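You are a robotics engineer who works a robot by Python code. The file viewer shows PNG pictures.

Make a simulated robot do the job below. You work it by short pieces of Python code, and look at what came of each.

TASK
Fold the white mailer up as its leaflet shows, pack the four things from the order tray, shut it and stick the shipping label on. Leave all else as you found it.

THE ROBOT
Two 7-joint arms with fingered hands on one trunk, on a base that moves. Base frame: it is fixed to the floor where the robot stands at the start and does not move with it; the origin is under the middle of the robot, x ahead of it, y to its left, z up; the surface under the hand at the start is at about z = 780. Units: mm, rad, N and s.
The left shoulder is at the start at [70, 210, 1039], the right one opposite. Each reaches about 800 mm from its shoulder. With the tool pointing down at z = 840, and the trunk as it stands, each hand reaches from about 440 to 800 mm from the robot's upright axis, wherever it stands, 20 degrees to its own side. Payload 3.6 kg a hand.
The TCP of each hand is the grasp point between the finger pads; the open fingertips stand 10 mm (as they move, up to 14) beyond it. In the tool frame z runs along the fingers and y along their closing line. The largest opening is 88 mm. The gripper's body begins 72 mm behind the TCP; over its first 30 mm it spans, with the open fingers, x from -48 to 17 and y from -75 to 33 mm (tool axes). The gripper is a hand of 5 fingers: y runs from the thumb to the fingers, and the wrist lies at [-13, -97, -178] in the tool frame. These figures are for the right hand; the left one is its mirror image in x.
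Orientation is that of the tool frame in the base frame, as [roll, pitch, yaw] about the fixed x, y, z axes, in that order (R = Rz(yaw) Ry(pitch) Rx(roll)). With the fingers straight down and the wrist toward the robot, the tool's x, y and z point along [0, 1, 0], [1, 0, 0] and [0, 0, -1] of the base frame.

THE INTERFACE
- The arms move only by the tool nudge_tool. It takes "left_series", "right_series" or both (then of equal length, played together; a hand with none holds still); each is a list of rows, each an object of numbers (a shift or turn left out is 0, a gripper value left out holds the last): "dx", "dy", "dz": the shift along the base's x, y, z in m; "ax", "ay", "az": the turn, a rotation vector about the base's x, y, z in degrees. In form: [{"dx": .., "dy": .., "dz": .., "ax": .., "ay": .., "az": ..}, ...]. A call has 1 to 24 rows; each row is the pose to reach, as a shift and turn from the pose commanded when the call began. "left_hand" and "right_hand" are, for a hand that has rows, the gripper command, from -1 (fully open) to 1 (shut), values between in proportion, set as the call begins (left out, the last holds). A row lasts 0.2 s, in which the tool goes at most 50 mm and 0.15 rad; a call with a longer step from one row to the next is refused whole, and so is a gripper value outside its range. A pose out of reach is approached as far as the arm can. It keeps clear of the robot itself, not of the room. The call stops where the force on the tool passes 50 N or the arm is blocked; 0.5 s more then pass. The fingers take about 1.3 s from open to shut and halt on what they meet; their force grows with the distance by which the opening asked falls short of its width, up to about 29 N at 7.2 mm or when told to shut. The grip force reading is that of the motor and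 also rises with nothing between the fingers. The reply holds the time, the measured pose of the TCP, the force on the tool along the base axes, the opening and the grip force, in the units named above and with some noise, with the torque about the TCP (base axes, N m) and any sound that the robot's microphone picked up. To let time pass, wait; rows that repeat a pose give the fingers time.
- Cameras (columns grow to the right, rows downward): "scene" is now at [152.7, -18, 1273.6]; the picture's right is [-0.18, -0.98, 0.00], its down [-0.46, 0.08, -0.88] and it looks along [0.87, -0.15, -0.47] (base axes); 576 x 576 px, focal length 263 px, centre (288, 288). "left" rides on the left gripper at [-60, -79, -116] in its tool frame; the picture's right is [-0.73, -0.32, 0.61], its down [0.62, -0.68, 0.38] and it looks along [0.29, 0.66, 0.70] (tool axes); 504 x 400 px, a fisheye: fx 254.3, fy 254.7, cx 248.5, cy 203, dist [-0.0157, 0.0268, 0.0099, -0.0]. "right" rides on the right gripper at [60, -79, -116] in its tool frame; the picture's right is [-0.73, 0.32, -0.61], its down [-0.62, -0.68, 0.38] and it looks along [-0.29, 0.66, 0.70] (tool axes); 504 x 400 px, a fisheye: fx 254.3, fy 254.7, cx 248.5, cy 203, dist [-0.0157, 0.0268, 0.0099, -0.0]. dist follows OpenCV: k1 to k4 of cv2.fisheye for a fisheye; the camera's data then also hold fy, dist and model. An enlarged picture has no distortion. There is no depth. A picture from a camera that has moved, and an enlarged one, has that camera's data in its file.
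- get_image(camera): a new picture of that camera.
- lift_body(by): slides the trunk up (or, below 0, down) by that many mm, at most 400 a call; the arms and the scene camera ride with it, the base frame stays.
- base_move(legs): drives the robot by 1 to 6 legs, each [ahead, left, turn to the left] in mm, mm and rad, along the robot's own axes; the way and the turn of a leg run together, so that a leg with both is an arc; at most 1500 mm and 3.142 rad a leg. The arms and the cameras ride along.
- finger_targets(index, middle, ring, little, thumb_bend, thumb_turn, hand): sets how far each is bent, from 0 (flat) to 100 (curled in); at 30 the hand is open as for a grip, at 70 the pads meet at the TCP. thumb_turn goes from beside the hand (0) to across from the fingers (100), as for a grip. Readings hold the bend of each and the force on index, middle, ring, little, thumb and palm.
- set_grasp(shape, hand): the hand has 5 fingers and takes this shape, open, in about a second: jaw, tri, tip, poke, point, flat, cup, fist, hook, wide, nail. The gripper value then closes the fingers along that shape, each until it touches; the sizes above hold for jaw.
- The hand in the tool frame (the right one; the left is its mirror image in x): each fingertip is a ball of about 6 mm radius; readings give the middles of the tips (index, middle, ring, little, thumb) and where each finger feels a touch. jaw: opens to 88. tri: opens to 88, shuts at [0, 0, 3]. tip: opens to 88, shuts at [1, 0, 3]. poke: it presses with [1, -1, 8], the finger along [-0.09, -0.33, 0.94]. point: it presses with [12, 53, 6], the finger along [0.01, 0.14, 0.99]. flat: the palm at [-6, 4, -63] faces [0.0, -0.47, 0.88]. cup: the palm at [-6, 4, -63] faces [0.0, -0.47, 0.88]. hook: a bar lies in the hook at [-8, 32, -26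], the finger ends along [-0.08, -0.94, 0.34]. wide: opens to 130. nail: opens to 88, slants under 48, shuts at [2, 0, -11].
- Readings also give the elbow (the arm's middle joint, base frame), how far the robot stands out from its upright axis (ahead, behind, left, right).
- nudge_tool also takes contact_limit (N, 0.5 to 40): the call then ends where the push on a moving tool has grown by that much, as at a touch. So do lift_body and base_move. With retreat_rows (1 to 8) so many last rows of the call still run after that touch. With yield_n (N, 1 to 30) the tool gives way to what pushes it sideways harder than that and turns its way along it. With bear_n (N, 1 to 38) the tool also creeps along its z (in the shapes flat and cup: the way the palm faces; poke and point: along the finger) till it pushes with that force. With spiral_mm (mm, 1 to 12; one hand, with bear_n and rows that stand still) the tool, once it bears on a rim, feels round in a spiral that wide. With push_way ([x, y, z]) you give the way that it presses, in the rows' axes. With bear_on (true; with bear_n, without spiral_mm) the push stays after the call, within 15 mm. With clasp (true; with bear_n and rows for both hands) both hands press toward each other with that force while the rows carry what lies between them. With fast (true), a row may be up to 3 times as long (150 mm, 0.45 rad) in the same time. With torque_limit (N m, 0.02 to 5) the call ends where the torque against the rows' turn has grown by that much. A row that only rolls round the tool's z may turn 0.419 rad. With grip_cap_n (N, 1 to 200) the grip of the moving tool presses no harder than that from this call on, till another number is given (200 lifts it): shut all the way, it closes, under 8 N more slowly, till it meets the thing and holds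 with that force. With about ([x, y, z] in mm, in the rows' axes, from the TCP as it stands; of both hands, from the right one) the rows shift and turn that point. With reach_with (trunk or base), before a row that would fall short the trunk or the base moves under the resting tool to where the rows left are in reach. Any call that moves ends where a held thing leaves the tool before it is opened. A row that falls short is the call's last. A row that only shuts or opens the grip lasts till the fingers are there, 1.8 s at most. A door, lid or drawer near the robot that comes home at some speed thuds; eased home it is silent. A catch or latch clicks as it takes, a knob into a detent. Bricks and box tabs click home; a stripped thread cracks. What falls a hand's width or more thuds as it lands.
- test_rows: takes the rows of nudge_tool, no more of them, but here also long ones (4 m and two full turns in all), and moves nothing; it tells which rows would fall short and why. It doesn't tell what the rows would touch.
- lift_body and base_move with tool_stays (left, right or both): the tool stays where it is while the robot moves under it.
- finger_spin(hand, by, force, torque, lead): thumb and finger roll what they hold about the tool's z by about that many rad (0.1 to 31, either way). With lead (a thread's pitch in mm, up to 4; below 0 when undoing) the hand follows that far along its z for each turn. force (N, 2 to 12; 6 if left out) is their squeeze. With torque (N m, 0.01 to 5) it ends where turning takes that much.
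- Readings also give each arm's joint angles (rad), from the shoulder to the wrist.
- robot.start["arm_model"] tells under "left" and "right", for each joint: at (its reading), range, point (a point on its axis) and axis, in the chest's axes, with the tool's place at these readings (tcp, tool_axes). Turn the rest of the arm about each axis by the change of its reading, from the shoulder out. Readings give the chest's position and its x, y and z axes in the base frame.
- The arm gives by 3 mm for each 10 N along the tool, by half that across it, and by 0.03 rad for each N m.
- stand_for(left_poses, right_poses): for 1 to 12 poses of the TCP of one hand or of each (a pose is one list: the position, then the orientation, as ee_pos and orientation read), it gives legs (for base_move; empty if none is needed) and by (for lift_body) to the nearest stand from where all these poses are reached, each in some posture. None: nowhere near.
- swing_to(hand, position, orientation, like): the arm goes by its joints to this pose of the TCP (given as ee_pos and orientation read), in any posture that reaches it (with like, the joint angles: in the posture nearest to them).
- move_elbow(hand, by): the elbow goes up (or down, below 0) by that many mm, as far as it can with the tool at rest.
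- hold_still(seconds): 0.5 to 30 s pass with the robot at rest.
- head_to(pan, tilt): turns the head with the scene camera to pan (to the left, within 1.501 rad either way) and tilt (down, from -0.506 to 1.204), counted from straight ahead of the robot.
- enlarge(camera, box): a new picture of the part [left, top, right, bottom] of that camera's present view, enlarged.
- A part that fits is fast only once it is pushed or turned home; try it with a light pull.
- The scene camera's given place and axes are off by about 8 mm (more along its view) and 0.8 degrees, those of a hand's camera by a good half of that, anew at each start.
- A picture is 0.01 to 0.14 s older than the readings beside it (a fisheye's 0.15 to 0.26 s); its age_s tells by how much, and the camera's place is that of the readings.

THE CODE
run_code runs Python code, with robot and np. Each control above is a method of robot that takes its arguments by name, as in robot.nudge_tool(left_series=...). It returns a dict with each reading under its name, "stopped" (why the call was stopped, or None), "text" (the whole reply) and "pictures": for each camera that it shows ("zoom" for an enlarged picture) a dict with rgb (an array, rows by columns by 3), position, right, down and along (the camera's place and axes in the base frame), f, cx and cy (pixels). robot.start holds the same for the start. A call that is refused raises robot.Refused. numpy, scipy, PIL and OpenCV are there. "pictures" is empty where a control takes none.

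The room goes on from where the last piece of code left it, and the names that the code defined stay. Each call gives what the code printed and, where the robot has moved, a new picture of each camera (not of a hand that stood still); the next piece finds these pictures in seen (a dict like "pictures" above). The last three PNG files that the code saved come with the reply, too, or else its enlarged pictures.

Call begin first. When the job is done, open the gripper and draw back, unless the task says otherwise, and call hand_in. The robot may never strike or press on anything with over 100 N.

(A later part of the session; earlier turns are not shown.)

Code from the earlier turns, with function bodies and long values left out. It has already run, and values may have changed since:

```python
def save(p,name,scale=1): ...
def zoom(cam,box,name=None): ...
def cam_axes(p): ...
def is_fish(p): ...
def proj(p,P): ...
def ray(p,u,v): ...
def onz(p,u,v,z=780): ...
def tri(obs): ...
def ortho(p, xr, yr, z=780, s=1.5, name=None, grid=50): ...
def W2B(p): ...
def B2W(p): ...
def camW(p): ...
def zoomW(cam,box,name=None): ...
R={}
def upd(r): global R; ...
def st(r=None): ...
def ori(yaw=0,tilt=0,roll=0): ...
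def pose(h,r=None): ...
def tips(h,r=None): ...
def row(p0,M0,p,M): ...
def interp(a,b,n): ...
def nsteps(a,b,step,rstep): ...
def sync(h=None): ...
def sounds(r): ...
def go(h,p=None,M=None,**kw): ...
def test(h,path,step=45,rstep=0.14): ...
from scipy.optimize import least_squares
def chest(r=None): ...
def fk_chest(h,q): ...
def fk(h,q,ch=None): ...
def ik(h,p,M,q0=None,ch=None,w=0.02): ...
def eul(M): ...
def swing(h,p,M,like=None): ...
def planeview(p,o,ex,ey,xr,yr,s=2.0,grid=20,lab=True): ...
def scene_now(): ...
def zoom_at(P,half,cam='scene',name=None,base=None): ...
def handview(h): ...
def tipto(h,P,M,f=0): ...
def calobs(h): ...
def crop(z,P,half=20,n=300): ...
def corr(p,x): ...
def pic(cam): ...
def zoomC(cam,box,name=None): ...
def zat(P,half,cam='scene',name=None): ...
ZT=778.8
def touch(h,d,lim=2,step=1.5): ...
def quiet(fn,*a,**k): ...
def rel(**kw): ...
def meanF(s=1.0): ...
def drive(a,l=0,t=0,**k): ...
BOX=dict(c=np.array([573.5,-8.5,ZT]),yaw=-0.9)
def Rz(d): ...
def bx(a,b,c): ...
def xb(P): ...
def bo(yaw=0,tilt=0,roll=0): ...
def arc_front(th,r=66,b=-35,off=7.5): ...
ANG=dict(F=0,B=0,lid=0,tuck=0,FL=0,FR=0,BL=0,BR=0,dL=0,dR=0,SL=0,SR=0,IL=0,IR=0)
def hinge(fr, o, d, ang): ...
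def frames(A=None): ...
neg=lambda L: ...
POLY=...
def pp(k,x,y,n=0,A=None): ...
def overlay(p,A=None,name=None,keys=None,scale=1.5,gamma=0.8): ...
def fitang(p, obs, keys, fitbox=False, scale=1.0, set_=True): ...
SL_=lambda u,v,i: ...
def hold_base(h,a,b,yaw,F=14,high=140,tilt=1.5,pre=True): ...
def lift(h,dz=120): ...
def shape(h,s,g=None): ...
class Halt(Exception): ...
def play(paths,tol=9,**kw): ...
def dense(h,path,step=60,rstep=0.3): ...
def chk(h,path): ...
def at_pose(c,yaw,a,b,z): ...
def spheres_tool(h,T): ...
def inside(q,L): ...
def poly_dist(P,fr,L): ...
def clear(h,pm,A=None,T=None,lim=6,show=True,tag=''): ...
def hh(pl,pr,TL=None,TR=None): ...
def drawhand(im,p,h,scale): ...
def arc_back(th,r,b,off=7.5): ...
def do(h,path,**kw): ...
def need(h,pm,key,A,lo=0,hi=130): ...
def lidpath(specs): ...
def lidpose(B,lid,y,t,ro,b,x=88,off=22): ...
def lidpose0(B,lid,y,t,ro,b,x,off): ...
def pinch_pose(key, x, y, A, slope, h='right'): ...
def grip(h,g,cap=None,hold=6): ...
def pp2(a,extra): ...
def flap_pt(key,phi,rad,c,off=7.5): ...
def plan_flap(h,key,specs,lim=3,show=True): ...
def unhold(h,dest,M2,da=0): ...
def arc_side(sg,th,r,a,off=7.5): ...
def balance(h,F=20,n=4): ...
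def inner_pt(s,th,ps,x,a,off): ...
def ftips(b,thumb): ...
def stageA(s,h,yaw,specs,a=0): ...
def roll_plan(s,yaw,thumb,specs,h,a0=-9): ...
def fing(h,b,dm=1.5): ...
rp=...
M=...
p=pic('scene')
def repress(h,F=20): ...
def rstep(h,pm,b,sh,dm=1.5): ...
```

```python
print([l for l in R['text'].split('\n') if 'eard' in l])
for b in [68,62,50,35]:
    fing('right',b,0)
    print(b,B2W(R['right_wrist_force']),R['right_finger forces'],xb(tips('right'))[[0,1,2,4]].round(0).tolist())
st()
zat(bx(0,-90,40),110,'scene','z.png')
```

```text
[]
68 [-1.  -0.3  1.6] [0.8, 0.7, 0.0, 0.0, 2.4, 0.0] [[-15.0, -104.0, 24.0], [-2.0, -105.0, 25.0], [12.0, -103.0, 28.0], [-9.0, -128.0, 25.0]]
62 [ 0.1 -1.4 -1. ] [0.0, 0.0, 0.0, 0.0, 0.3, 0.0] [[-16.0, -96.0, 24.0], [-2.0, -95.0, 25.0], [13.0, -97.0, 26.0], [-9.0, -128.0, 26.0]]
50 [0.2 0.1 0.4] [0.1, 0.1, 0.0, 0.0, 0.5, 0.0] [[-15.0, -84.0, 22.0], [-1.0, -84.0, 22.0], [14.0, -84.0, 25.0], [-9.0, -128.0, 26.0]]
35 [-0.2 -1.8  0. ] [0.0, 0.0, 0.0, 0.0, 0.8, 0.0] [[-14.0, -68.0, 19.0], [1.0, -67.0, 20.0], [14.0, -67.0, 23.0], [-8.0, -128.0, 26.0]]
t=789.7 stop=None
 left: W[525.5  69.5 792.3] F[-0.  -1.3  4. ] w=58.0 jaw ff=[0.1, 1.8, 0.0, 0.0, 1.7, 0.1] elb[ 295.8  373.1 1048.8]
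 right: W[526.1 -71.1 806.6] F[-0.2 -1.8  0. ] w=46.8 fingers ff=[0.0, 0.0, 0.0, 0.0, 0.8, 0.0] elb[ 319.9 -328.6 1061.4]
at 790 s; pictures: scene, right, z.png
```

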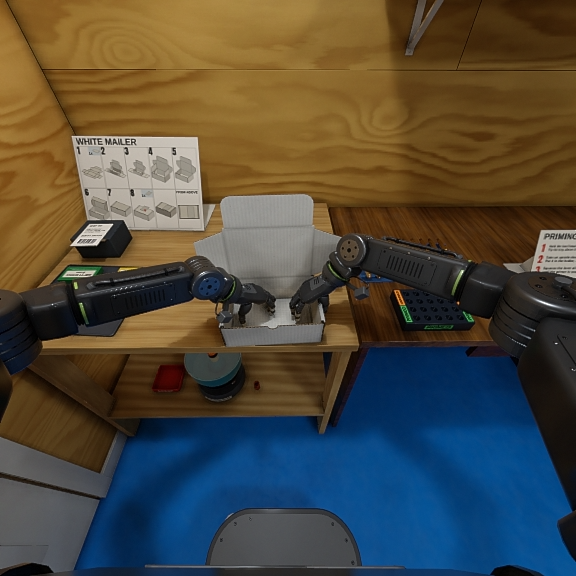

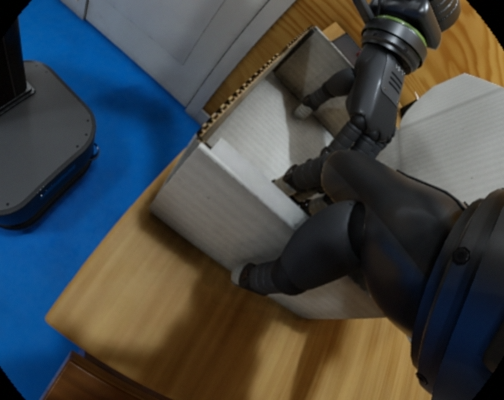

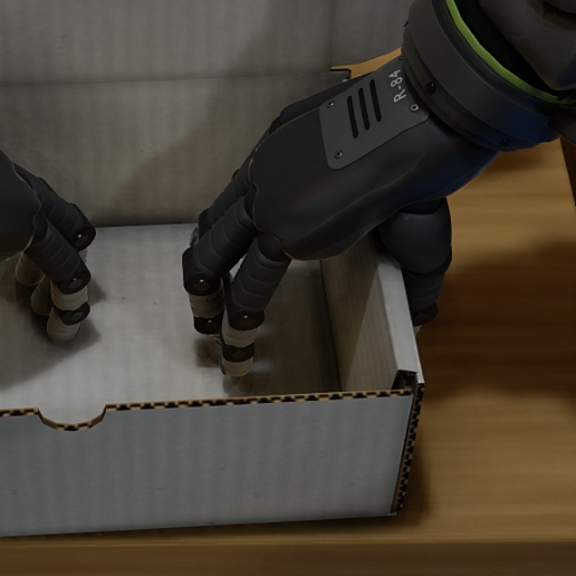

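```python
print(R['text'][:1500]); print([k for k in R.keys()])
pl=pic('left'); save(pl,'l.png',1.5)
```

```text
clock: 789.7
left_ee_pos: [513.8, -130.4, 792.3]
left_orientation: [3.133, -0.003, 0.163]
left_wrist_force: [-0.5, -1.2, 4.0]
left_mean force: [0.12, -0.08, 3.62]
left_ft_torque: [0.0, -0.03, 0.04]
left_grip_width: 58.0
left_grasp_force: 0.6
left_shape: jaw
left_bend: [43.0, 42.0, 42.0, 43.0, 45.0, 99.0]
left_finger forces: [0.1, 1.8, 0.0, 0.0, 1.7, 0.1]
left_fingertips: [[-5.1, 36.6, 3.6], [9.0, 37.6, 3.6], [23.1, 36.7, 0.2], [34.0, 38.3, -11.6], [-0.4, -37.5, 2.1]]
left_touch: [-, [6.9, 37.2, 10.4], -, -, [-3.2, -40.4, 9.0]]
left_joint angles: [1.311, 0.637, -1.663, 1.546, 1.44, -0.668, -0.134]
left_elbow: [413.1, 236.8, 1048.8]
right_ee_pos: [462.2, -261.2, 806.6]
right_orientation: [-3.033, -0.004, 2.827]
right_wrist_force: [-0.9, -1.6, 0.0]
right_mean force: [-0.09, -0.39, 0.23]
right_ft_torque: [0.02, 0.0, 0.02]
right_grip_width: 46.8
right_grasp_force: 0.6
right_shape: fingers
right_bend: [35.0, 35.0, 35.0, 27.0, 65.0, 100.0]
right_finger forces: [0.0, 0.0, 0.0, 0.0, 0.8, 0.0]
right_fingertips: [[5.2, 44.0, 3.8], [-9.4, 44.6, 3.2], [-22.9, 45.4, 0.2], [-37.3, 50.4, -16.9], [-2.5, -16.8, 3.7]]
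right_touch: [-, -, -, -, [6.4, -16.9, -52.1]]
right_joint angles: [1.374, 0.499, -1.649, 1.264, 1.92, -1.028, -1.023]
right_elbow: [175.2, -423.8, 1061.4]
trunk travel left (down, up): [-655.0, 285.0]
robot x, y, heading: [-24.0, 12.3, -0.375]
stands out: [624.0, 267.0, 438.0, 400.0]
chest position: [-22.2, 9.4, 1118.9]
chest axes: [[0.9308, -0.3655, -0.0031], [0.3655, 0.9308, 0.
['stopped', 'text', 'clock', 'left_ee_pos', 'left_orientation', 'left_wrist_force', 'left_mean force', 'left_ft_torque', 'left_grip_width', 'left_grasp_force', 'left_shape', 'left_bend', 'left_finger forces', 'left_fingertips', 'left_touch', 'left_joint angles', 'left_elbow', 'right_ee_pos', 'right_orientation', 'right_wrist_force', 'right_mean force', 'right_ft_torque', 'right_grip_width', 'right_grasp_force', 'right_shape', 'right_bend', 'right_finger forces', 'right_fingertips', 'right_touch', 'right_joint angles', 'right_elbow', 'trunk travel left (down, up)', 'robot x, y, heading', 'stands out', 'chest position', 'chest axes', 'head pan, tilt', 'pictures']
at 790 s; pictures: l.png
```

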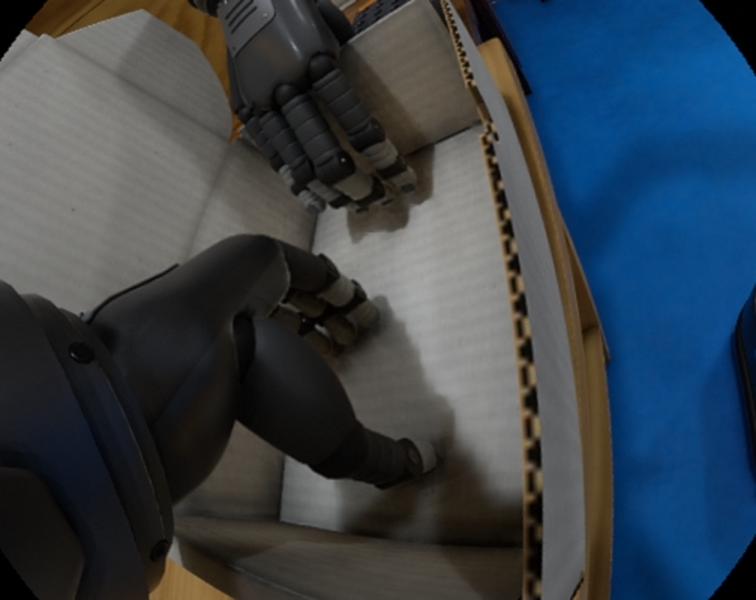

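```python
zat(bx(-35,-108,3),35,'left','z1.png')
zat(bx(-35,-118,3),50,'right','z2.png')
zat(bx(10,-108,3),60,'scene','z3.png')
```

```text
at 790 s; pictures: z1.png, z2.png, z3.png
```

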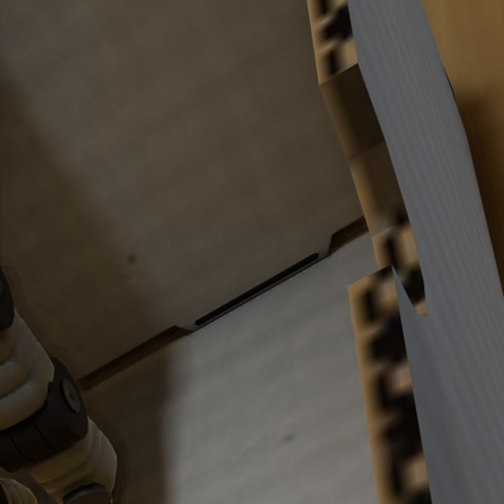

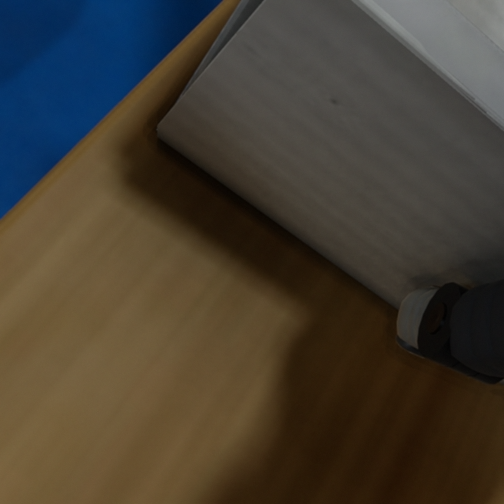

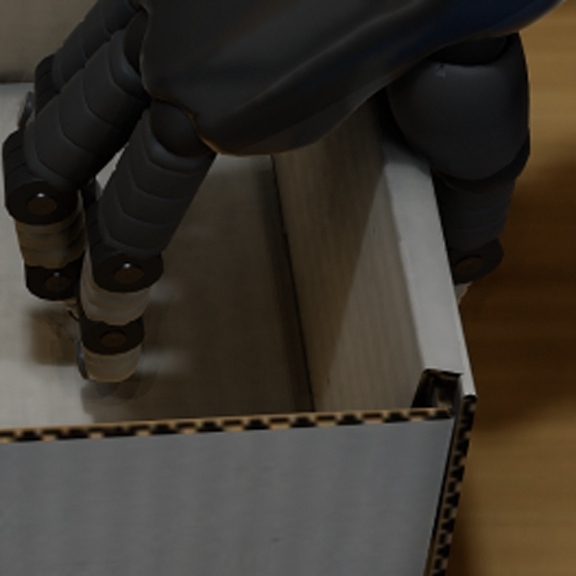

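```python
zat(bx(-35,100,3),35,'left','z1.png')
zat(bx(35,100,3),40,'left','z2.png')
zat(bx(0,100,3),70,'right','z3.png')
```

```text
at 790 s; pictures: z1.png, z2.png, z3.png
```

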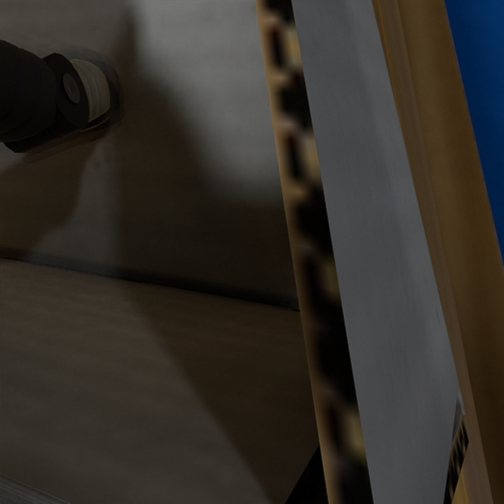

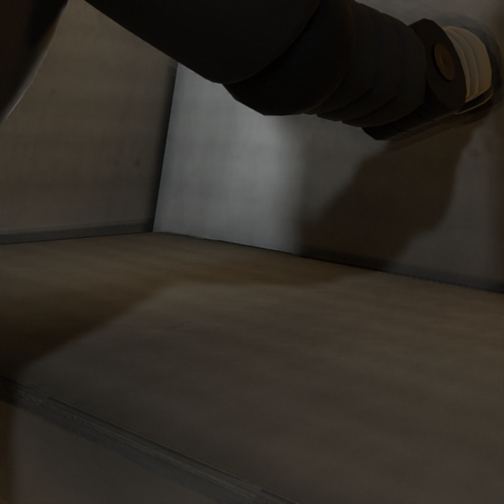

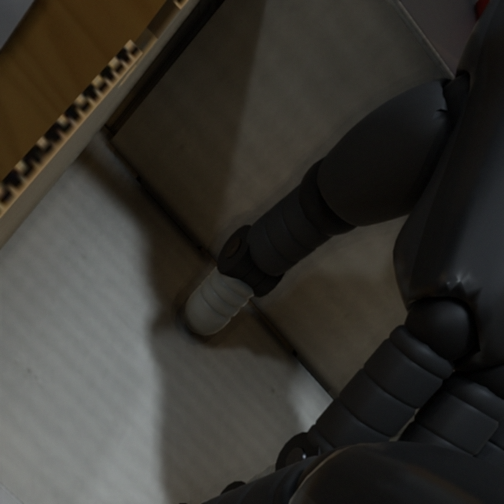

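```python
def frep(h): print(B2W(R[h+'_wrist_force']),R[h+'_finger forces'],R[h+'_bend'],xb(tips(h))[[0,1,2,4]].round(1).tolist(), R[h+'_touch'])
for b in [60,70,75,80]:
    fing('right',b,0); frep('right')
zat(bx(-35,-112,3),45,'left','z1.png')
```

```text
[-0.3 -1.5 -0.1] [0.0, 0.1, 0.0, 0.0, 0.8, 0.0] [57.0, 59.0, 60.0, 27.0, 66.0, 100.0] [[-14.6, -93.1, 21.4], [-1.7, -93.8, 23.6], [14.4, -93.7, 26.5], [-8.2, -128.2, 25.9]] [None, None, None, None, [5.4, -17.5, -52.0]]
[-0.3  2.5 -0.9] [1.3, 2.6, 0.1, 0.0, 2.2, 0.1] [70.0, 70.0, 69.0, 27.0, 65.0, 100.0] [[-16.3, -104.7, 23.1], [-0.4, -105.1, 23.5], [13.7, -104.2, 25.0], [-10.0, -128.3, 25.7]] [[4.8, 0.1, 3.2], [-10.0, 1.4, 3.6], None, None, [5.1, -18.8, -51.7]]
[-1.1  0.4  0.8] [1.5, 3.2, 7.3, 0.0, 11.7, 0.1] [73.0, 74.0, 75.0, 27.0, 69.0, 100.0] [[-15.3, -110.9, 27.6], [-2.1, -110.1, 31.5], [12.4, -111.6, 35.2], [-8.3, -130.7, 24.6]] [[5.5, -3.7, 0.0], [-8.0, -5.4, -2.7], [-22.7, -5.4, -3.9], None, [5.7, -17.7, -51.8]]
[-0.9  2.1 -0.4] [1.6, 6.7, 7.9, 0.0, 15.8, 0.0] [74.0, 75.0, 75.0, 27.0, 69.0, 100.0] [[-16.4, -112.3, 30.1], [-2.5, -111.4, 32.9], [11.0, -111.8, 35.5], [-10.2, -130.1, 24.1]] [[6.2, -6.1, -1.9], [-11.9, -5.4, -1.2], [-24.0, -7.0, -3.9], None, [6.2, -19.9, -51.7]]
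at 794 s; pictures: scene, right, z1.png
```

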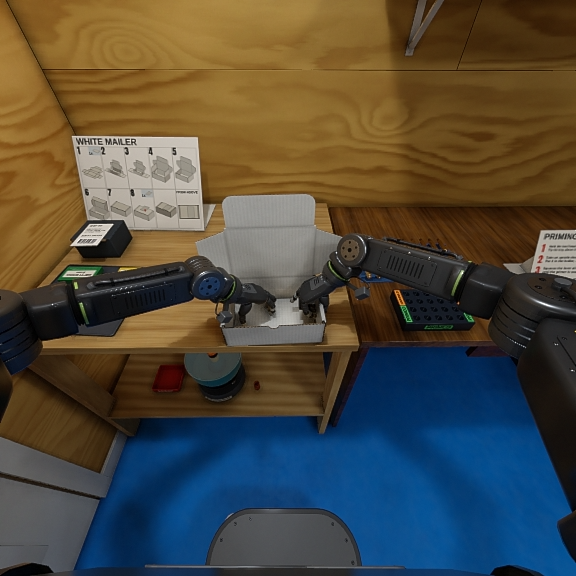

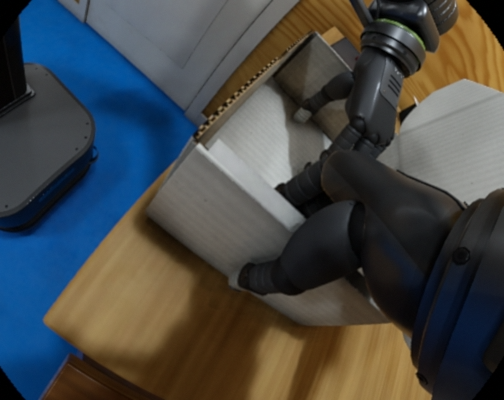

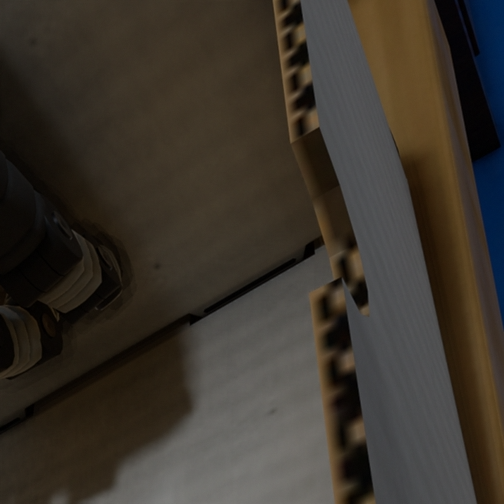

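```python
for b in [73,70,66,55]:
    fing('right',b,0); frep('right')
zat(bx(-35,-112,3),45,'left','z1.png')
```

```text
SOUND ['heard: click, click']
[ 0.1 -0.7  0.9] [1.6, 0.1, 0.1, 0.0, 3.2, 0.0] [73.0, 73.0, 73.0, 26.0, 67.0, 100.0] [[-17.6, -110.8, 27.3], [-1.4, -109.9, 27.4], [12.8, -110.3, 31.0], [-10.4, -133.1, 23.9]] [[6.7, -4.4, 0.3], None, None, None, [6.4, -19.0, -51.4]]
[ 0.9 -1.1  1.7] [0.0, 0.1, 0.1, 0.0, 2.0, 0.0] [70.0, 70.0, 70.0, 26.0, 66.0, 100.0] [[-17.6, -106.3, 22.5], [-0.4, -106.1, 22.8], [12.8, -106.1, 25.8], [-10.2, -134.3, 23.6]] [None, None, None, None, [6.6, -19.6, -51.0]]
[ 1.5 -0.6  1.2] [0.0, 0.1, 0.1, 0.0, 1.5, 0.0] [66.0, 66.0, 66.0, 26.0, 65.0, 100.0] [[-14.9, -100.3, 21.9], [0.1, -102.3, 22.8], [12.5, -101.2, 25.5], [-11.3, -132.9, 23.4]] [None, None, None, None, [6.6, -18.2, -50.8]]
[-1.1 -0.9  1. ] [0.0, 0.1, 0.1, 0.0, 2.0, 0.0] [55.0, 55.0, 55.0, 26.0, 65.0, 100.0] [[-15.3, -88.2, 21.4], [0.0, -89.1, 20.3], [13.0, -89.5, 24.1], [-10.6, -133.3, 23.9]] [None, None, None, None, [6.8, -18.0, -50.9]]
at 800 s; pictures: scene, right, z1.png
```

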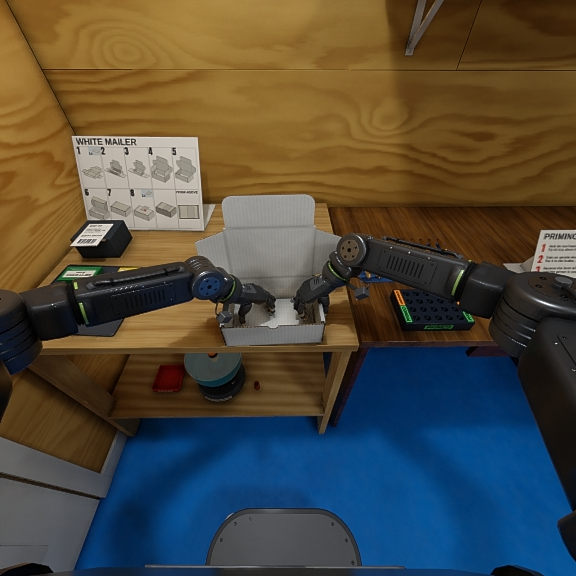

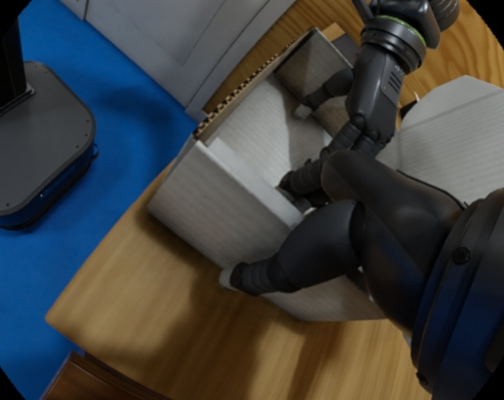

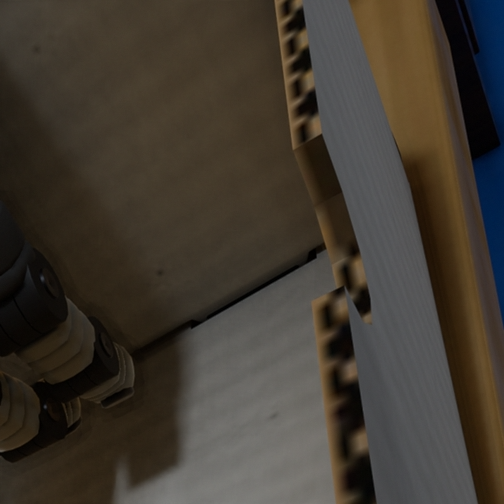

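```python
upd(robot.finger_targets(hand='right',index=42.,middle=42.,ring=42.,little=30.,thumb_bend=48.,thumb_turn=100.)); frep('right')
sync()
p,M=pose('right')
play({'right':[(p+Rz(BOX['yaw'])@[0,-3,5],M),(p+Rz(BOX['yaw'])@[-5,-3,110],M)]},step=12,contact_limit=5,quiet=True); st()
p,M=pose('left')
play({'left':[(p+[0,0,8],M),(p+Rz(BOX['yaw'])@[-8,0,125],M)]},step=15,contact_limit=5,quiet=True); st()
```

```text
Traceback (most recent call last):
  File "code125", line 1, in <module>
    upd(robot.finger_targets(hand='right',index=42.,middle=42.,ring=42.,little=30.,thumb_bend=48.,thumb_turn=100.)); frep('right')
                                                                                                                     ~~~~^^^^^^^^^
  File "code123", line 1, in frep
    def frep(h): print(B2W(R[h+'_wrist_force']),R[h+'_finger forces'],R[h+'_bend'],xb(tips(h))[[0,1,2,4]].round(1).tolist(), R[h+'_touch'])
                                                                                                                             ~^^^^^^^^^^^^
KeyError: 'right_touch'
at 801 s; pictures: scene, right
```

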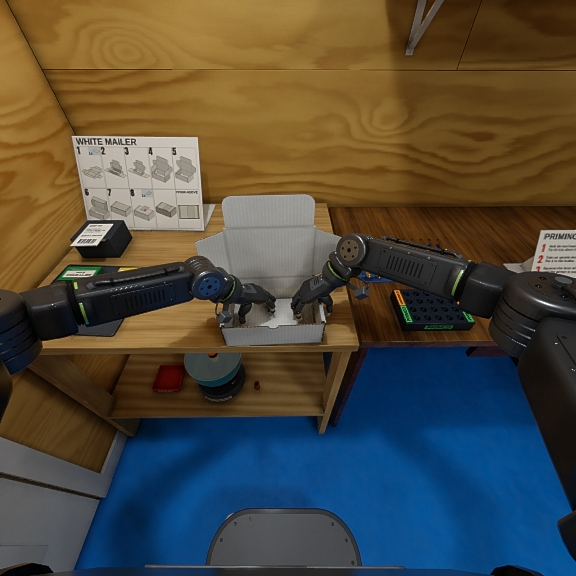

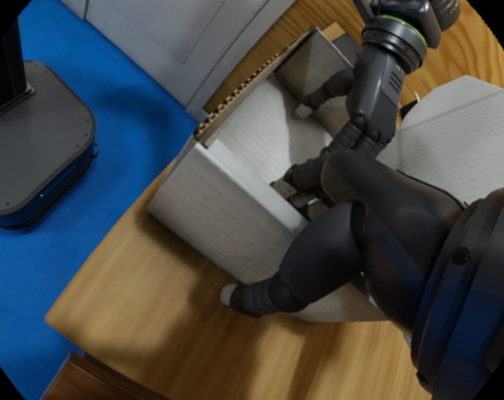

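```python
def frep(h): print(B2W(R[h+'_wrist_force']),R[h+'_finger forces'],R[h+'_bend'],xb(tips(h))[[0,1,2,4]].round(1).tolist(), R.get(h+'_touch'))
sync()
p,M=pose('right')
play({'right':[(p+Rz(BOX['yaw'])@[0,-3,5],M),(p+Rz(BOX['yaw'])@[-5,-3,110],M)]},step=12,contact_limit=5,quiet=True); st()
p,M=pose('left')
play({'left':[(p+[0,0,8],M),(p+Rz(BOX['yaw'])@[-8,0,125],M)]},step=15,quiet=True); st()
```

```text
t=806.0 stop=None
 left: W[525.6  69.6 792.3] F[0.3 0.2 3. ] w=57.9 jaw ff=[0.0, 2.0, 0.0, 0.0, 1.6, 0.1] elb[ 295.8  373.1 1048.8]
 right: W[522.9 -76.4 916.4] F[ 0.2 -0.9 -0.8] w=52.7 fingers ff=[0.1, 0.1, 0.1, 0.1, 0.0, 0.0] elb[ 318.3 -348.1 1112. ]
t=808.4 stop=None
 left: W[518.2  70.1 915.9] F[ 0.2  0.5 -0.6] w=59.6 jaw ff=[0.0, 0.1, 0.0, 0.1, 0.0, 0.1] elb[ 290.6  388.7 1100.9]
 right: W[523.3 -76.1 916.1] F[-0.2  0.3 -0.1] w=52.7 fingers ff=[0.0, 0.1, 0.1, 0.1, 0.0, 0.0] elb[ 319. -350. 1113.]
at 808 s; pictures: scene, right, left
```

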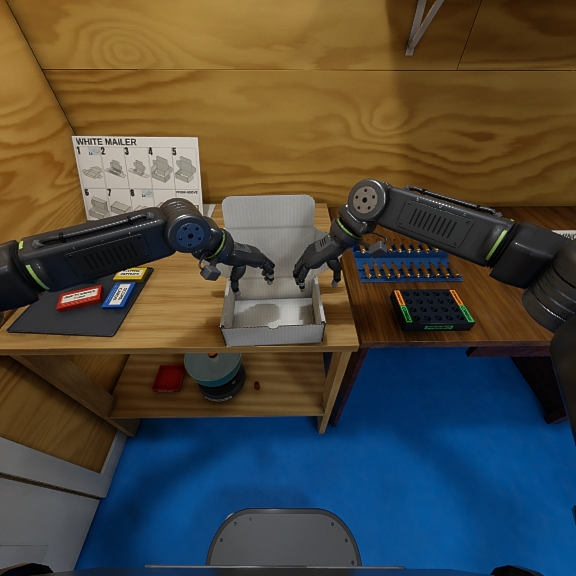

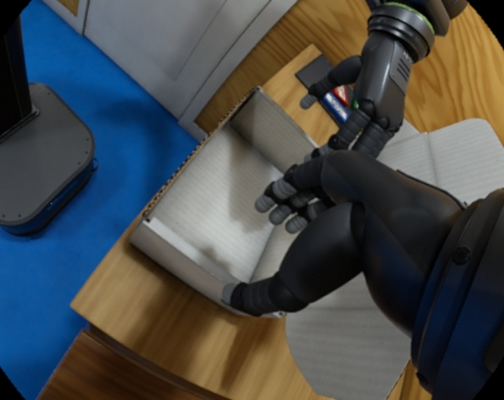

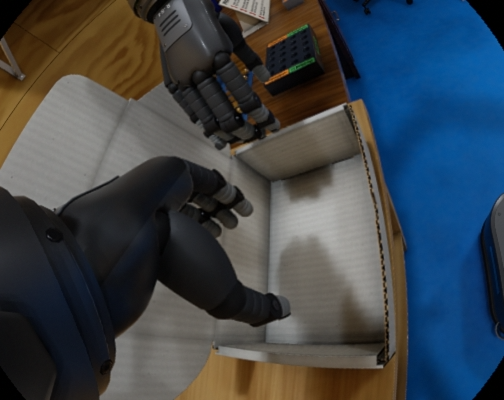

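```python
pr,Mr=pose('right'); pl_,Ml=pose('left')
play({'right':[(np.array([470,-200,960.]),ori(60,0))],'left':[(np.array([470,260,960.]),ori(-40,0))]},step=30); st()
p=pic('scene'); overlay(p,dict(ANG,SR=90,IR=180),'ov.png')
```

```text
t=810.4 stop=None
 left: W[470.7 260.4 962.2] F[ 0.2 -0.7 -0.1] w=59.6 jaw ff=[0.0, 0.1, 0.1, 0.0, 0.0, 0.0] elb[ 161.   497.7 1117.2]
 right: W[ 470.3 -198.2  959.5] F[ 0.6 -0.9  0. ] w=52.7 fingers ff=[0.0, 0.0, 0.0, 0.0, 0.0, 0.0] elb[ 202.7 -475.1 1127.6]
at 810 s; pictures: scene, right, left, ov.png
```

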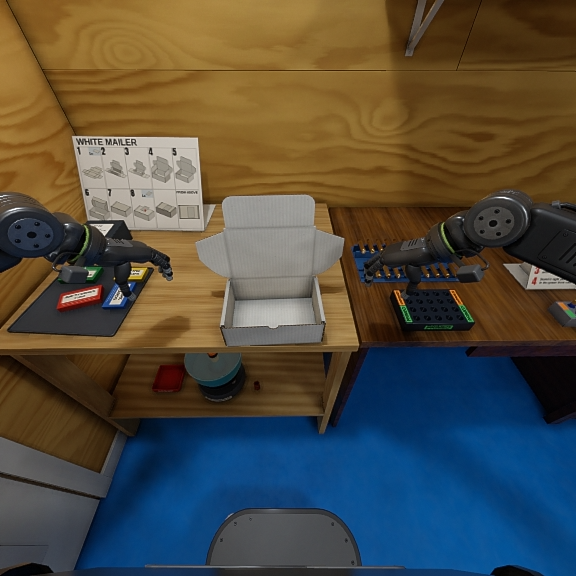

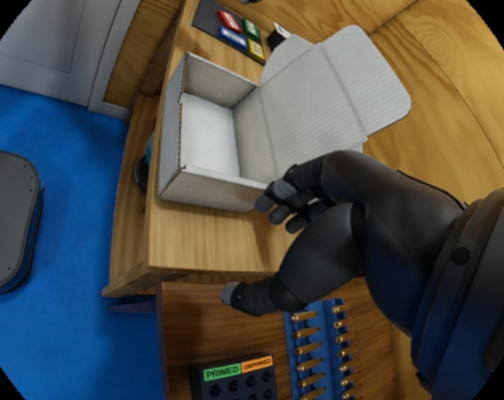

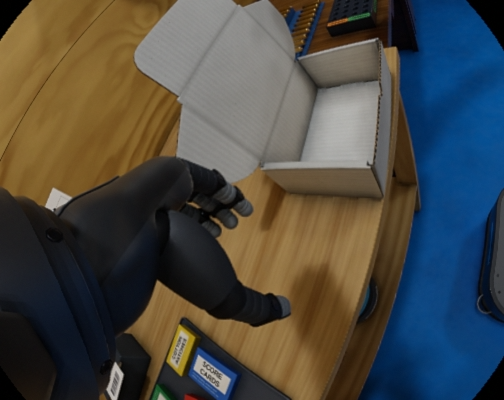

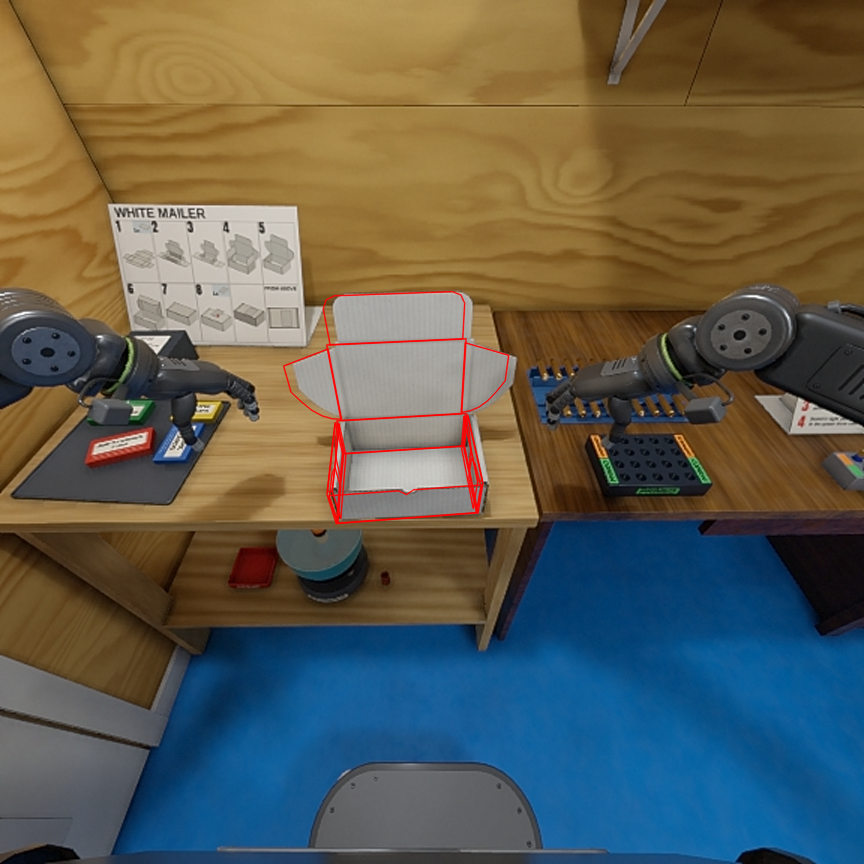

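```python
ANG.update(SR=90,IR=180)
zb=zoomC('scene',[185,180,355,350],'zb.png')
z2=zoomC('scene',[78,180,145,235],'z2.png')
z3=zoomC('scene',[138,180,205,235],'z3.png')
print(POLY)
```

```text
{'base': [(-72.7, -111), (72.7, -111), (72.7, 111), (-72.7, 111)], 'F': [(0, -110.5), (78, -110.5), (78, -11), (67, 0), (78, 11), (78, 110.5), (0, 110.5)], 'B': [(0, -110.5), (78, -110.5), (78, 110.5), (0, 110.5)], 'FL': [(0, 3), (66, 3), (66, 58), (44, 73), (0, 75)], 'FR': [(0, -3), (66, -3), (66, -58), (44, -73), (0, -75)], 'BL': [(0, -3), (66, -3), (66, -58), (44, -73), (0, -75)], 'BR': [(0, 3), (66, 3), (66, 58), (44, 73), (0, 75)], 'lid': [(0, -103), (141.5, -103), (141.5, 103), (0, 103)], 'tuck': [(0, -98), (55, -98), (67, -92), (72, -80), (72, 80), (67, 92), (55, 98), (0, 98)], 'dL': [(0, -3), (15, -5), (30, -12), (45, -25), (58, -43), (70, -63), (70, -110), (0, -135)], 'dR': [(0, 3), (15, 5), (30, 12), (45, 25), (58, 43), (70, 63), (70, 110), (0, 135)], 'SL': [(0, -73.5), (79, -73.5), (79, 73.5), (0, 73.5)], 'PL': [(0, -69), (7, -69), (7, 69), (0, 69)], 'IL': [(0, -69), (76, -66), (76, 66), (0, 69)], 'SR': [(0, -73.5), (79, -73.5), (79, 73.5), (0, 73.5)], 'PR': [(0, -69), (7, -69), (7, 69), (0, 69)], 'IR': [(0, -69), (76, -66), (76, 66), (0, 69)]}
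at 810 s; pictures: zb.png, z2.png, z3.png
```

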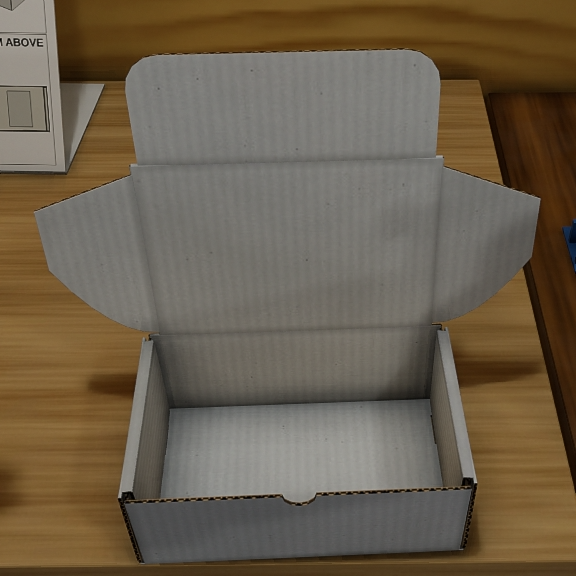

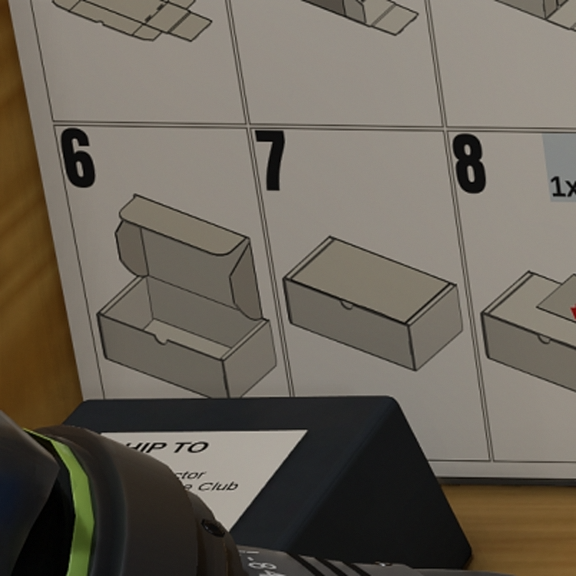

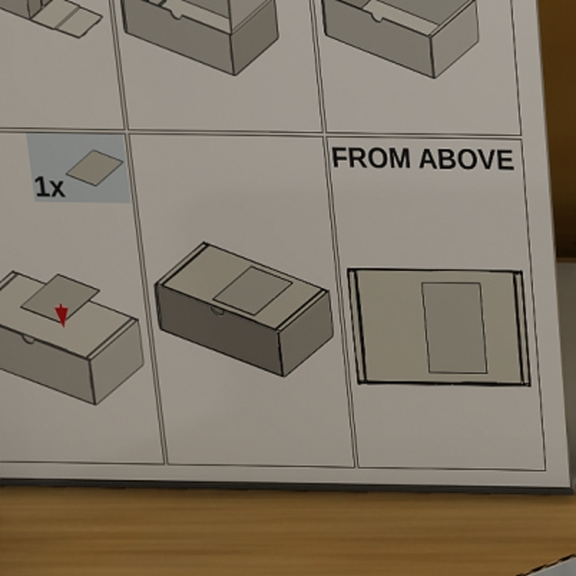

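```python
fitang(zb,[('lid',141.5,103,131,165),('lid',141.5,-103,443,157),('F',78,-110.5,121,500),('F',78,110.5,471,488),('F',0,-110.5,141,560),('F',0,110.5,462,548),('dL',70,-110,35,212),('dL',70,-63,48,268),('dR',70,110,541,198),('dR',70,63,531,257),('F',67,0,299,504)],['F','B','lid','dL','dR'],fitbox=True)
overlay(zb,ANG,'ov.png',scale=1.5)
print(R['robot x, y, heading'], R['chest position'])
```

```text
{'F': 86.5, 'B': 93.4, 'lid': -11.8, 'dL': -1.3, 'dR': -1.3} {'c': array([528.9,  31.5, 778.8]), 'yaw': np.float64(3.2280295785012023)} res [-0.6 -0.3  0.9  0.5  1.8  0.5 -0.7  0.   2.1  0.6 -3.4  0.2 -0.9 -1.8  0.1  1.3 -0.1 -0.3  0.9 -0.1 -0.2 -0.3]
[-24.0, 12.3, -0.375] [-24.0, 9.5, 1119.3]
at 810 s; pictures: ov.png
```

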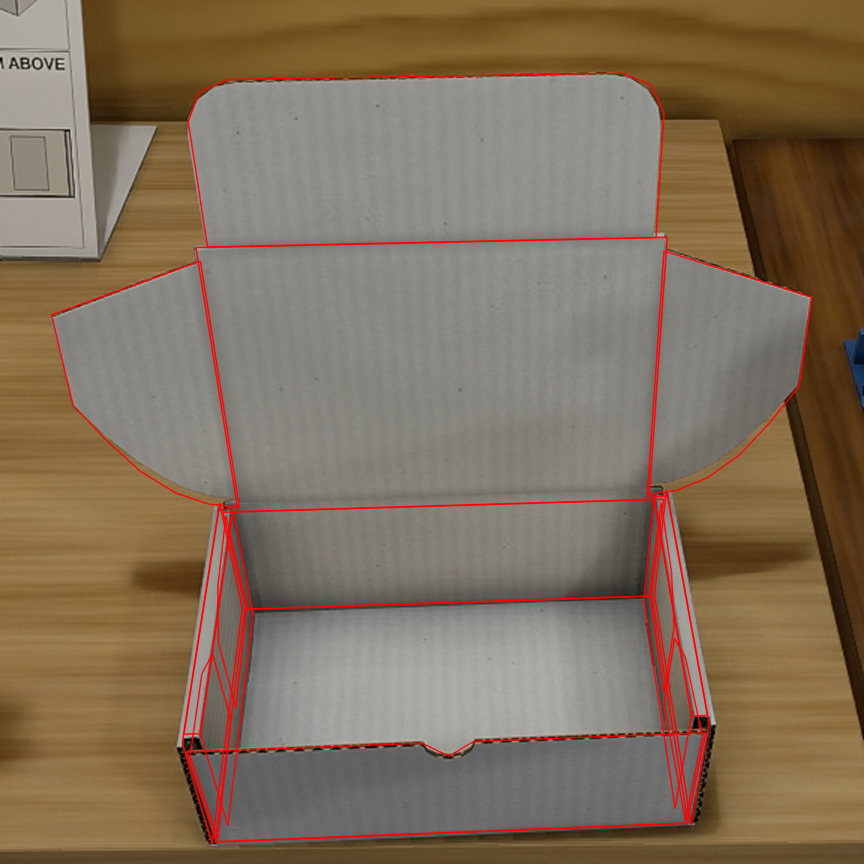

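```python
ANG['B']=87
fitang(zb,[('lid',141.5,103,131,165),('lid',141.5,-103,443,157),('F',78,-110.5,121,500),('F',78,110.5,471,488),('F',0,-110.5,141,560),('F',0,110.5,462,548),('dL',70,-110,35,212),('dL',70,-63,48,268),('dR',70,110,541,198),('dR',70,63,531,257),('F',67,0,299,504)],['F','lid','dL','dR'],fitbox=True)
shape('left','jaw'); shape('right','jaw')
do('left',[(np.array([400,200,900.]),ori(-10,0))],step=30)
upd(robot.head_to(pan=0.65,tilt=0.6)); st()
s1=pic('scene')
zt=zat([640,560,790],190,'scene','zt.png')
```

```text
{'F': 86.6, 'lid': -1.5, 'dL': 2.3, 'dR': 2.1} {'c': array([528.7,  31.5, 778.8]), 'yaw': np.float64(3.21656746814257)} res [-0.9 -0.8  1.2  0.1  1.9  0.5 -0.7  0.1  2.1  0.7 -3.3  0.4 -1.8 -1.  -0.1  0.4  0.7  0.4  1.1 -0.9 -0.2 -0.2]
t=816.7 stop=None
 left: W[400.1 200.3 897.8] F[-0.   0.1 -0.2] w=81.8 jaw ff=[0.1, 0.0, 0.0, 0.0, 0.0, 0.0] elb[ 171.   490.6 1093.5]
 right: W[ 469.7 -198.   959.8] F[0.6 0.7 0.6] w=82.8 jaw ff=[0.0, 0.0, 0.0, 0.1, 0.1, 0.1] elb[ 202.3 -473.6 1125.1]
at 817 s; pictures: scene, right, left, zt.png
```

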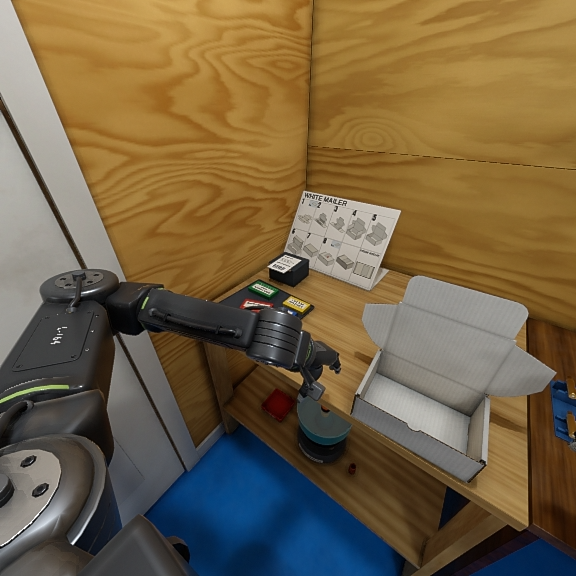

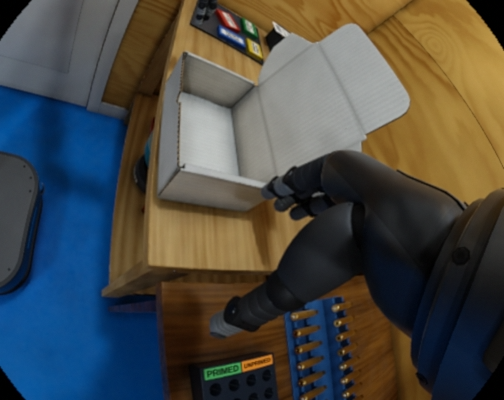

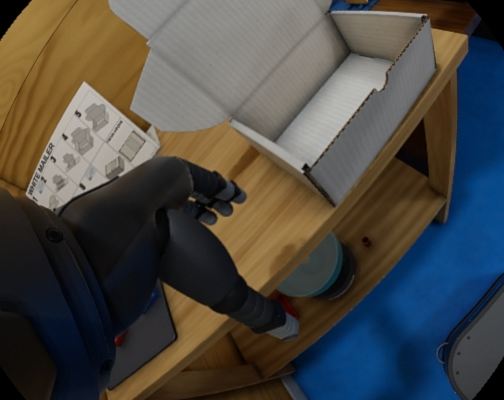

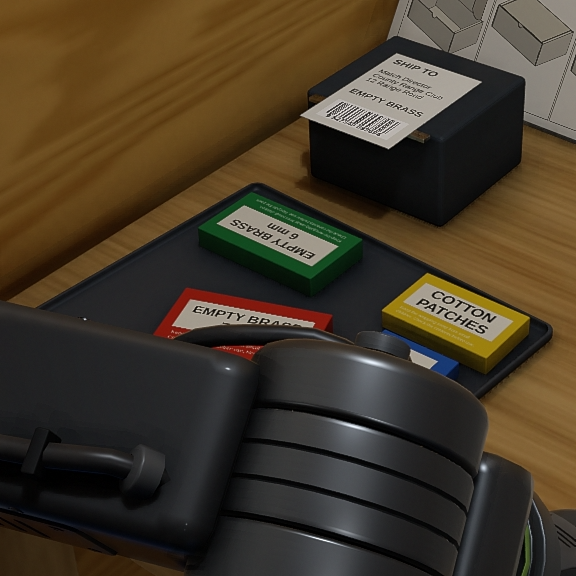

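```python
do('left',[(np.array([450,230,1040.]),ori(-10,10))],step=30); st()
s1=pic('scene')
zt=zat([630,550,790],150,'scene','zt.png')
zd=zat([810,610,830],90,'scene','zd.png')
```

```text
t=820.9 stop=None
 left: W[ 446.7  231.6 1040.5] F[ 0.7 -0.6  0.3] w=81.8 jaw ff=[0.1, 0.1, 0.0, 0.0, 0.0, 0.0] elb[ 158.8  494.8 1130.3]
 right: W[ 468.6 -198.9  959.9] F[ 1.  -0.8 -0.8] w=82.8 jaw ff=[0.1, 0.0, 0.0, 0.1, 0.0, 0.0] elb[ 202.3 -473.6 1125.1]
at 822 s; pictures: scene, left, zt.png, zd.png
```

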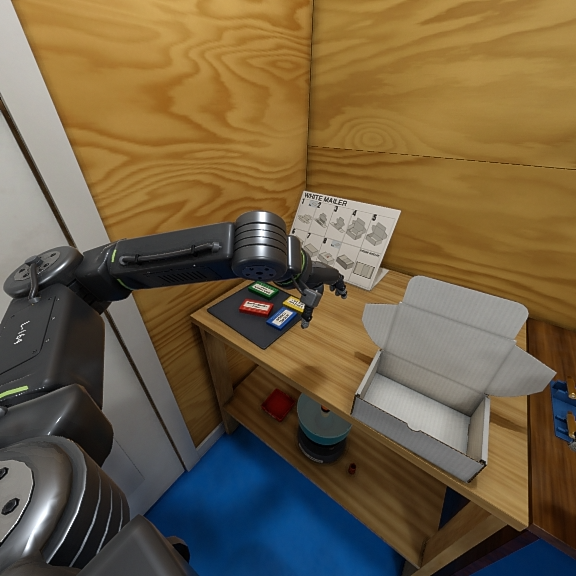

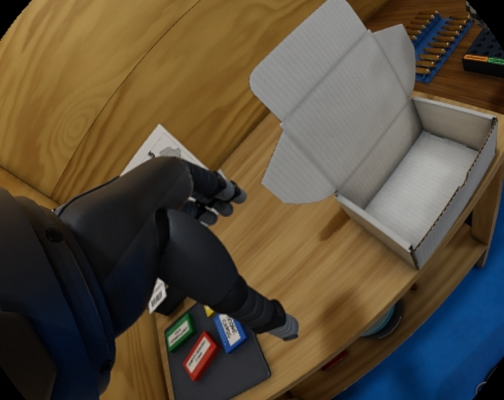

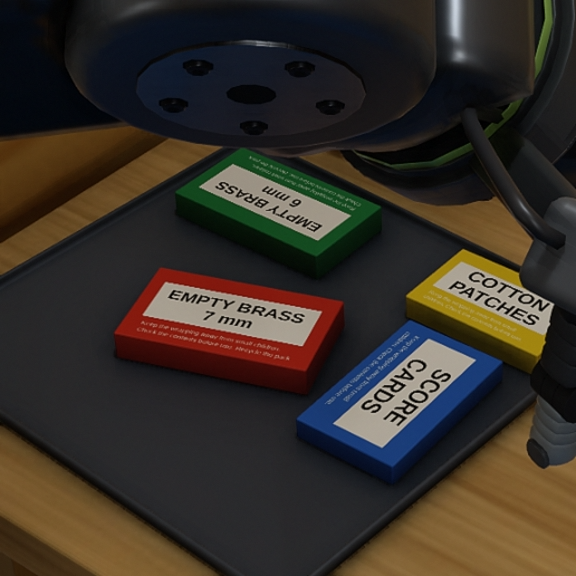

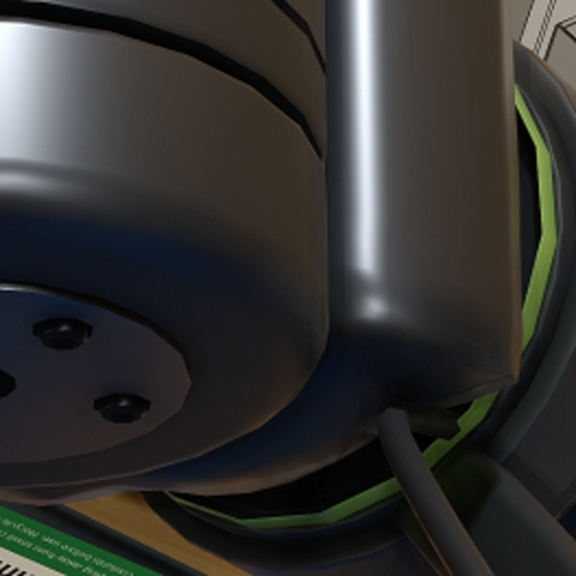

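```python
do('left',[(np.array([480,380,980.]),ori(-30,0))],step=30); st()
zl=zat([630,550,790],150,'left','zl.png')
zld=zat([810,610,830],100,'left','zld.png')
```

```text
left off by 4.8 mm 0.5 deg
t=825.7 stop=None
 left: W[483.5 377.5 977.8] F[-0.2 -0.1 -0.6] w=81.8 jaw ff=[0.0, 0.0, 0.0, 0.0, 0.0, 0.0] elb[ 122.6  509.  1116.5]
 right: W[ 468.7 -198.7  959.9] F[-0.2  1.1  0.4] w=82.8 jaw ff=[0.0, 0.1, 0.0, 0.0, 0.0, 0.0] elb[ 202.3 -473.6 1125.1]
at 826 s; pictures: scene, left, zl.png, zld.png
```

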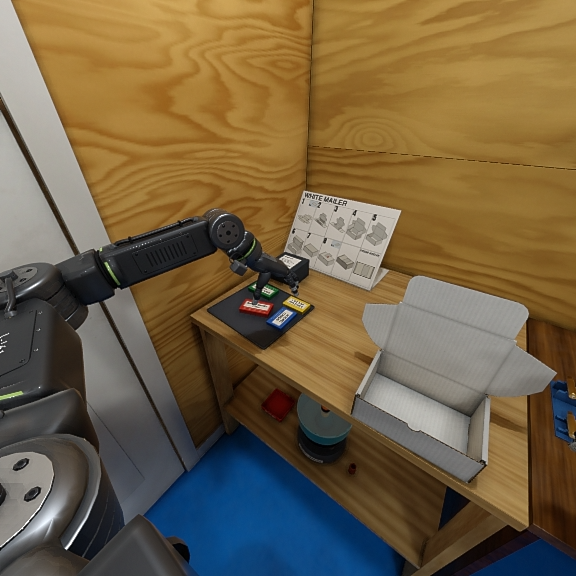

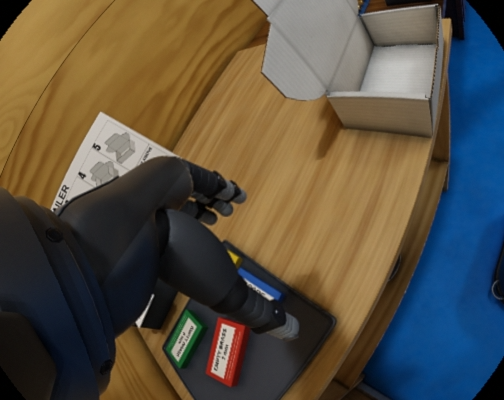

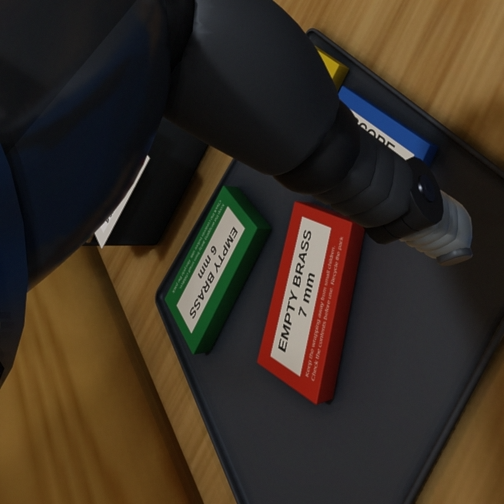

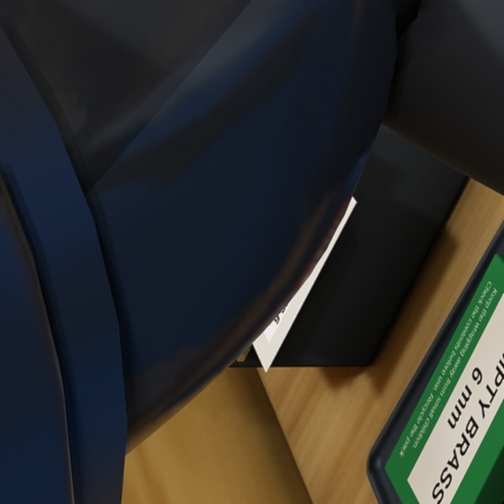

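```python
zt2=zat([640,550,790],140,'scene','zt2.png')
PK={}
def cub(q):
    u,v,yaw,L,Wd,H=q[:6]; z0=ZT+3
    Z=Rz(yaw); out={}
    for i,(sx,sy) in enumerate([(1,1),(1,-1),(-1,-1),(-1,1)]):
        for t,zz in(('t',z0+H),('b',z0)):
            out[t+str(i)]=np.array([u,v,zz])+Z@[sx*L/2,sy*Wd/2,0]
    return out
def fitcub(name,q0,obs):
    # obs: (pic,u,v,'t'/'b') corner is chosen by nearness
    q=np.array(q0,float)
    for it in range(3):
        C=cub(q); asg=[]
        for p,u,v,t in obs:
            k=min([k for k in C if k[0]==t],key=lambda k:np.linalg.norm(proj(p,C[k])-[u,v])); asg.append(k)
        def f(x):
            C=cub(x); return np.concatenate([(proj(p,C[k])-[u,v])*np.linalg.norm(C[k]-p['position'])/p['f'] for (p,u,v,t),k in zip(obs,asg)])
        s=least_squares(f,q); q=s.x
    PK[name]=q; print(name,q.round(1),asg,np.abs(s.fun).max().round(1),s.fun.round(1))
for nm,pts in dict(red=[(160,267),(343,301),(308,376),(114,333)],blue=[(411,320),(502,360),(390,468),(297,418)],green=[(176,192),(382,207),(316,258)],yellow=[(461,250),(405,294)]).items():
    print(nm,[onz(zt,u,v,ZT+18).round(0).tolist() for u,v in pts])
```

```text
red [[596.0, 611.0, 797.0], [633.0, 518.0, 797.0], [578.0, 494.0, 797.0], [544.0, 590.0, 797.0]]
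blue [[642.0, 482.0, 797.0], [644.0, 428.0, 797.0], [553.0, 424.0, 797.0], [552.0, 478.0, 797.0]]
green [[651.0, 653.0, 797.0], [709.0, 555.0, 797.0], [652.0, 553.0, 797.0]]
yellow [[704.0, 498.0, 797.0], [656.0, 497.0, 797.0]]
at 828 s; pictures: zt2.png
```

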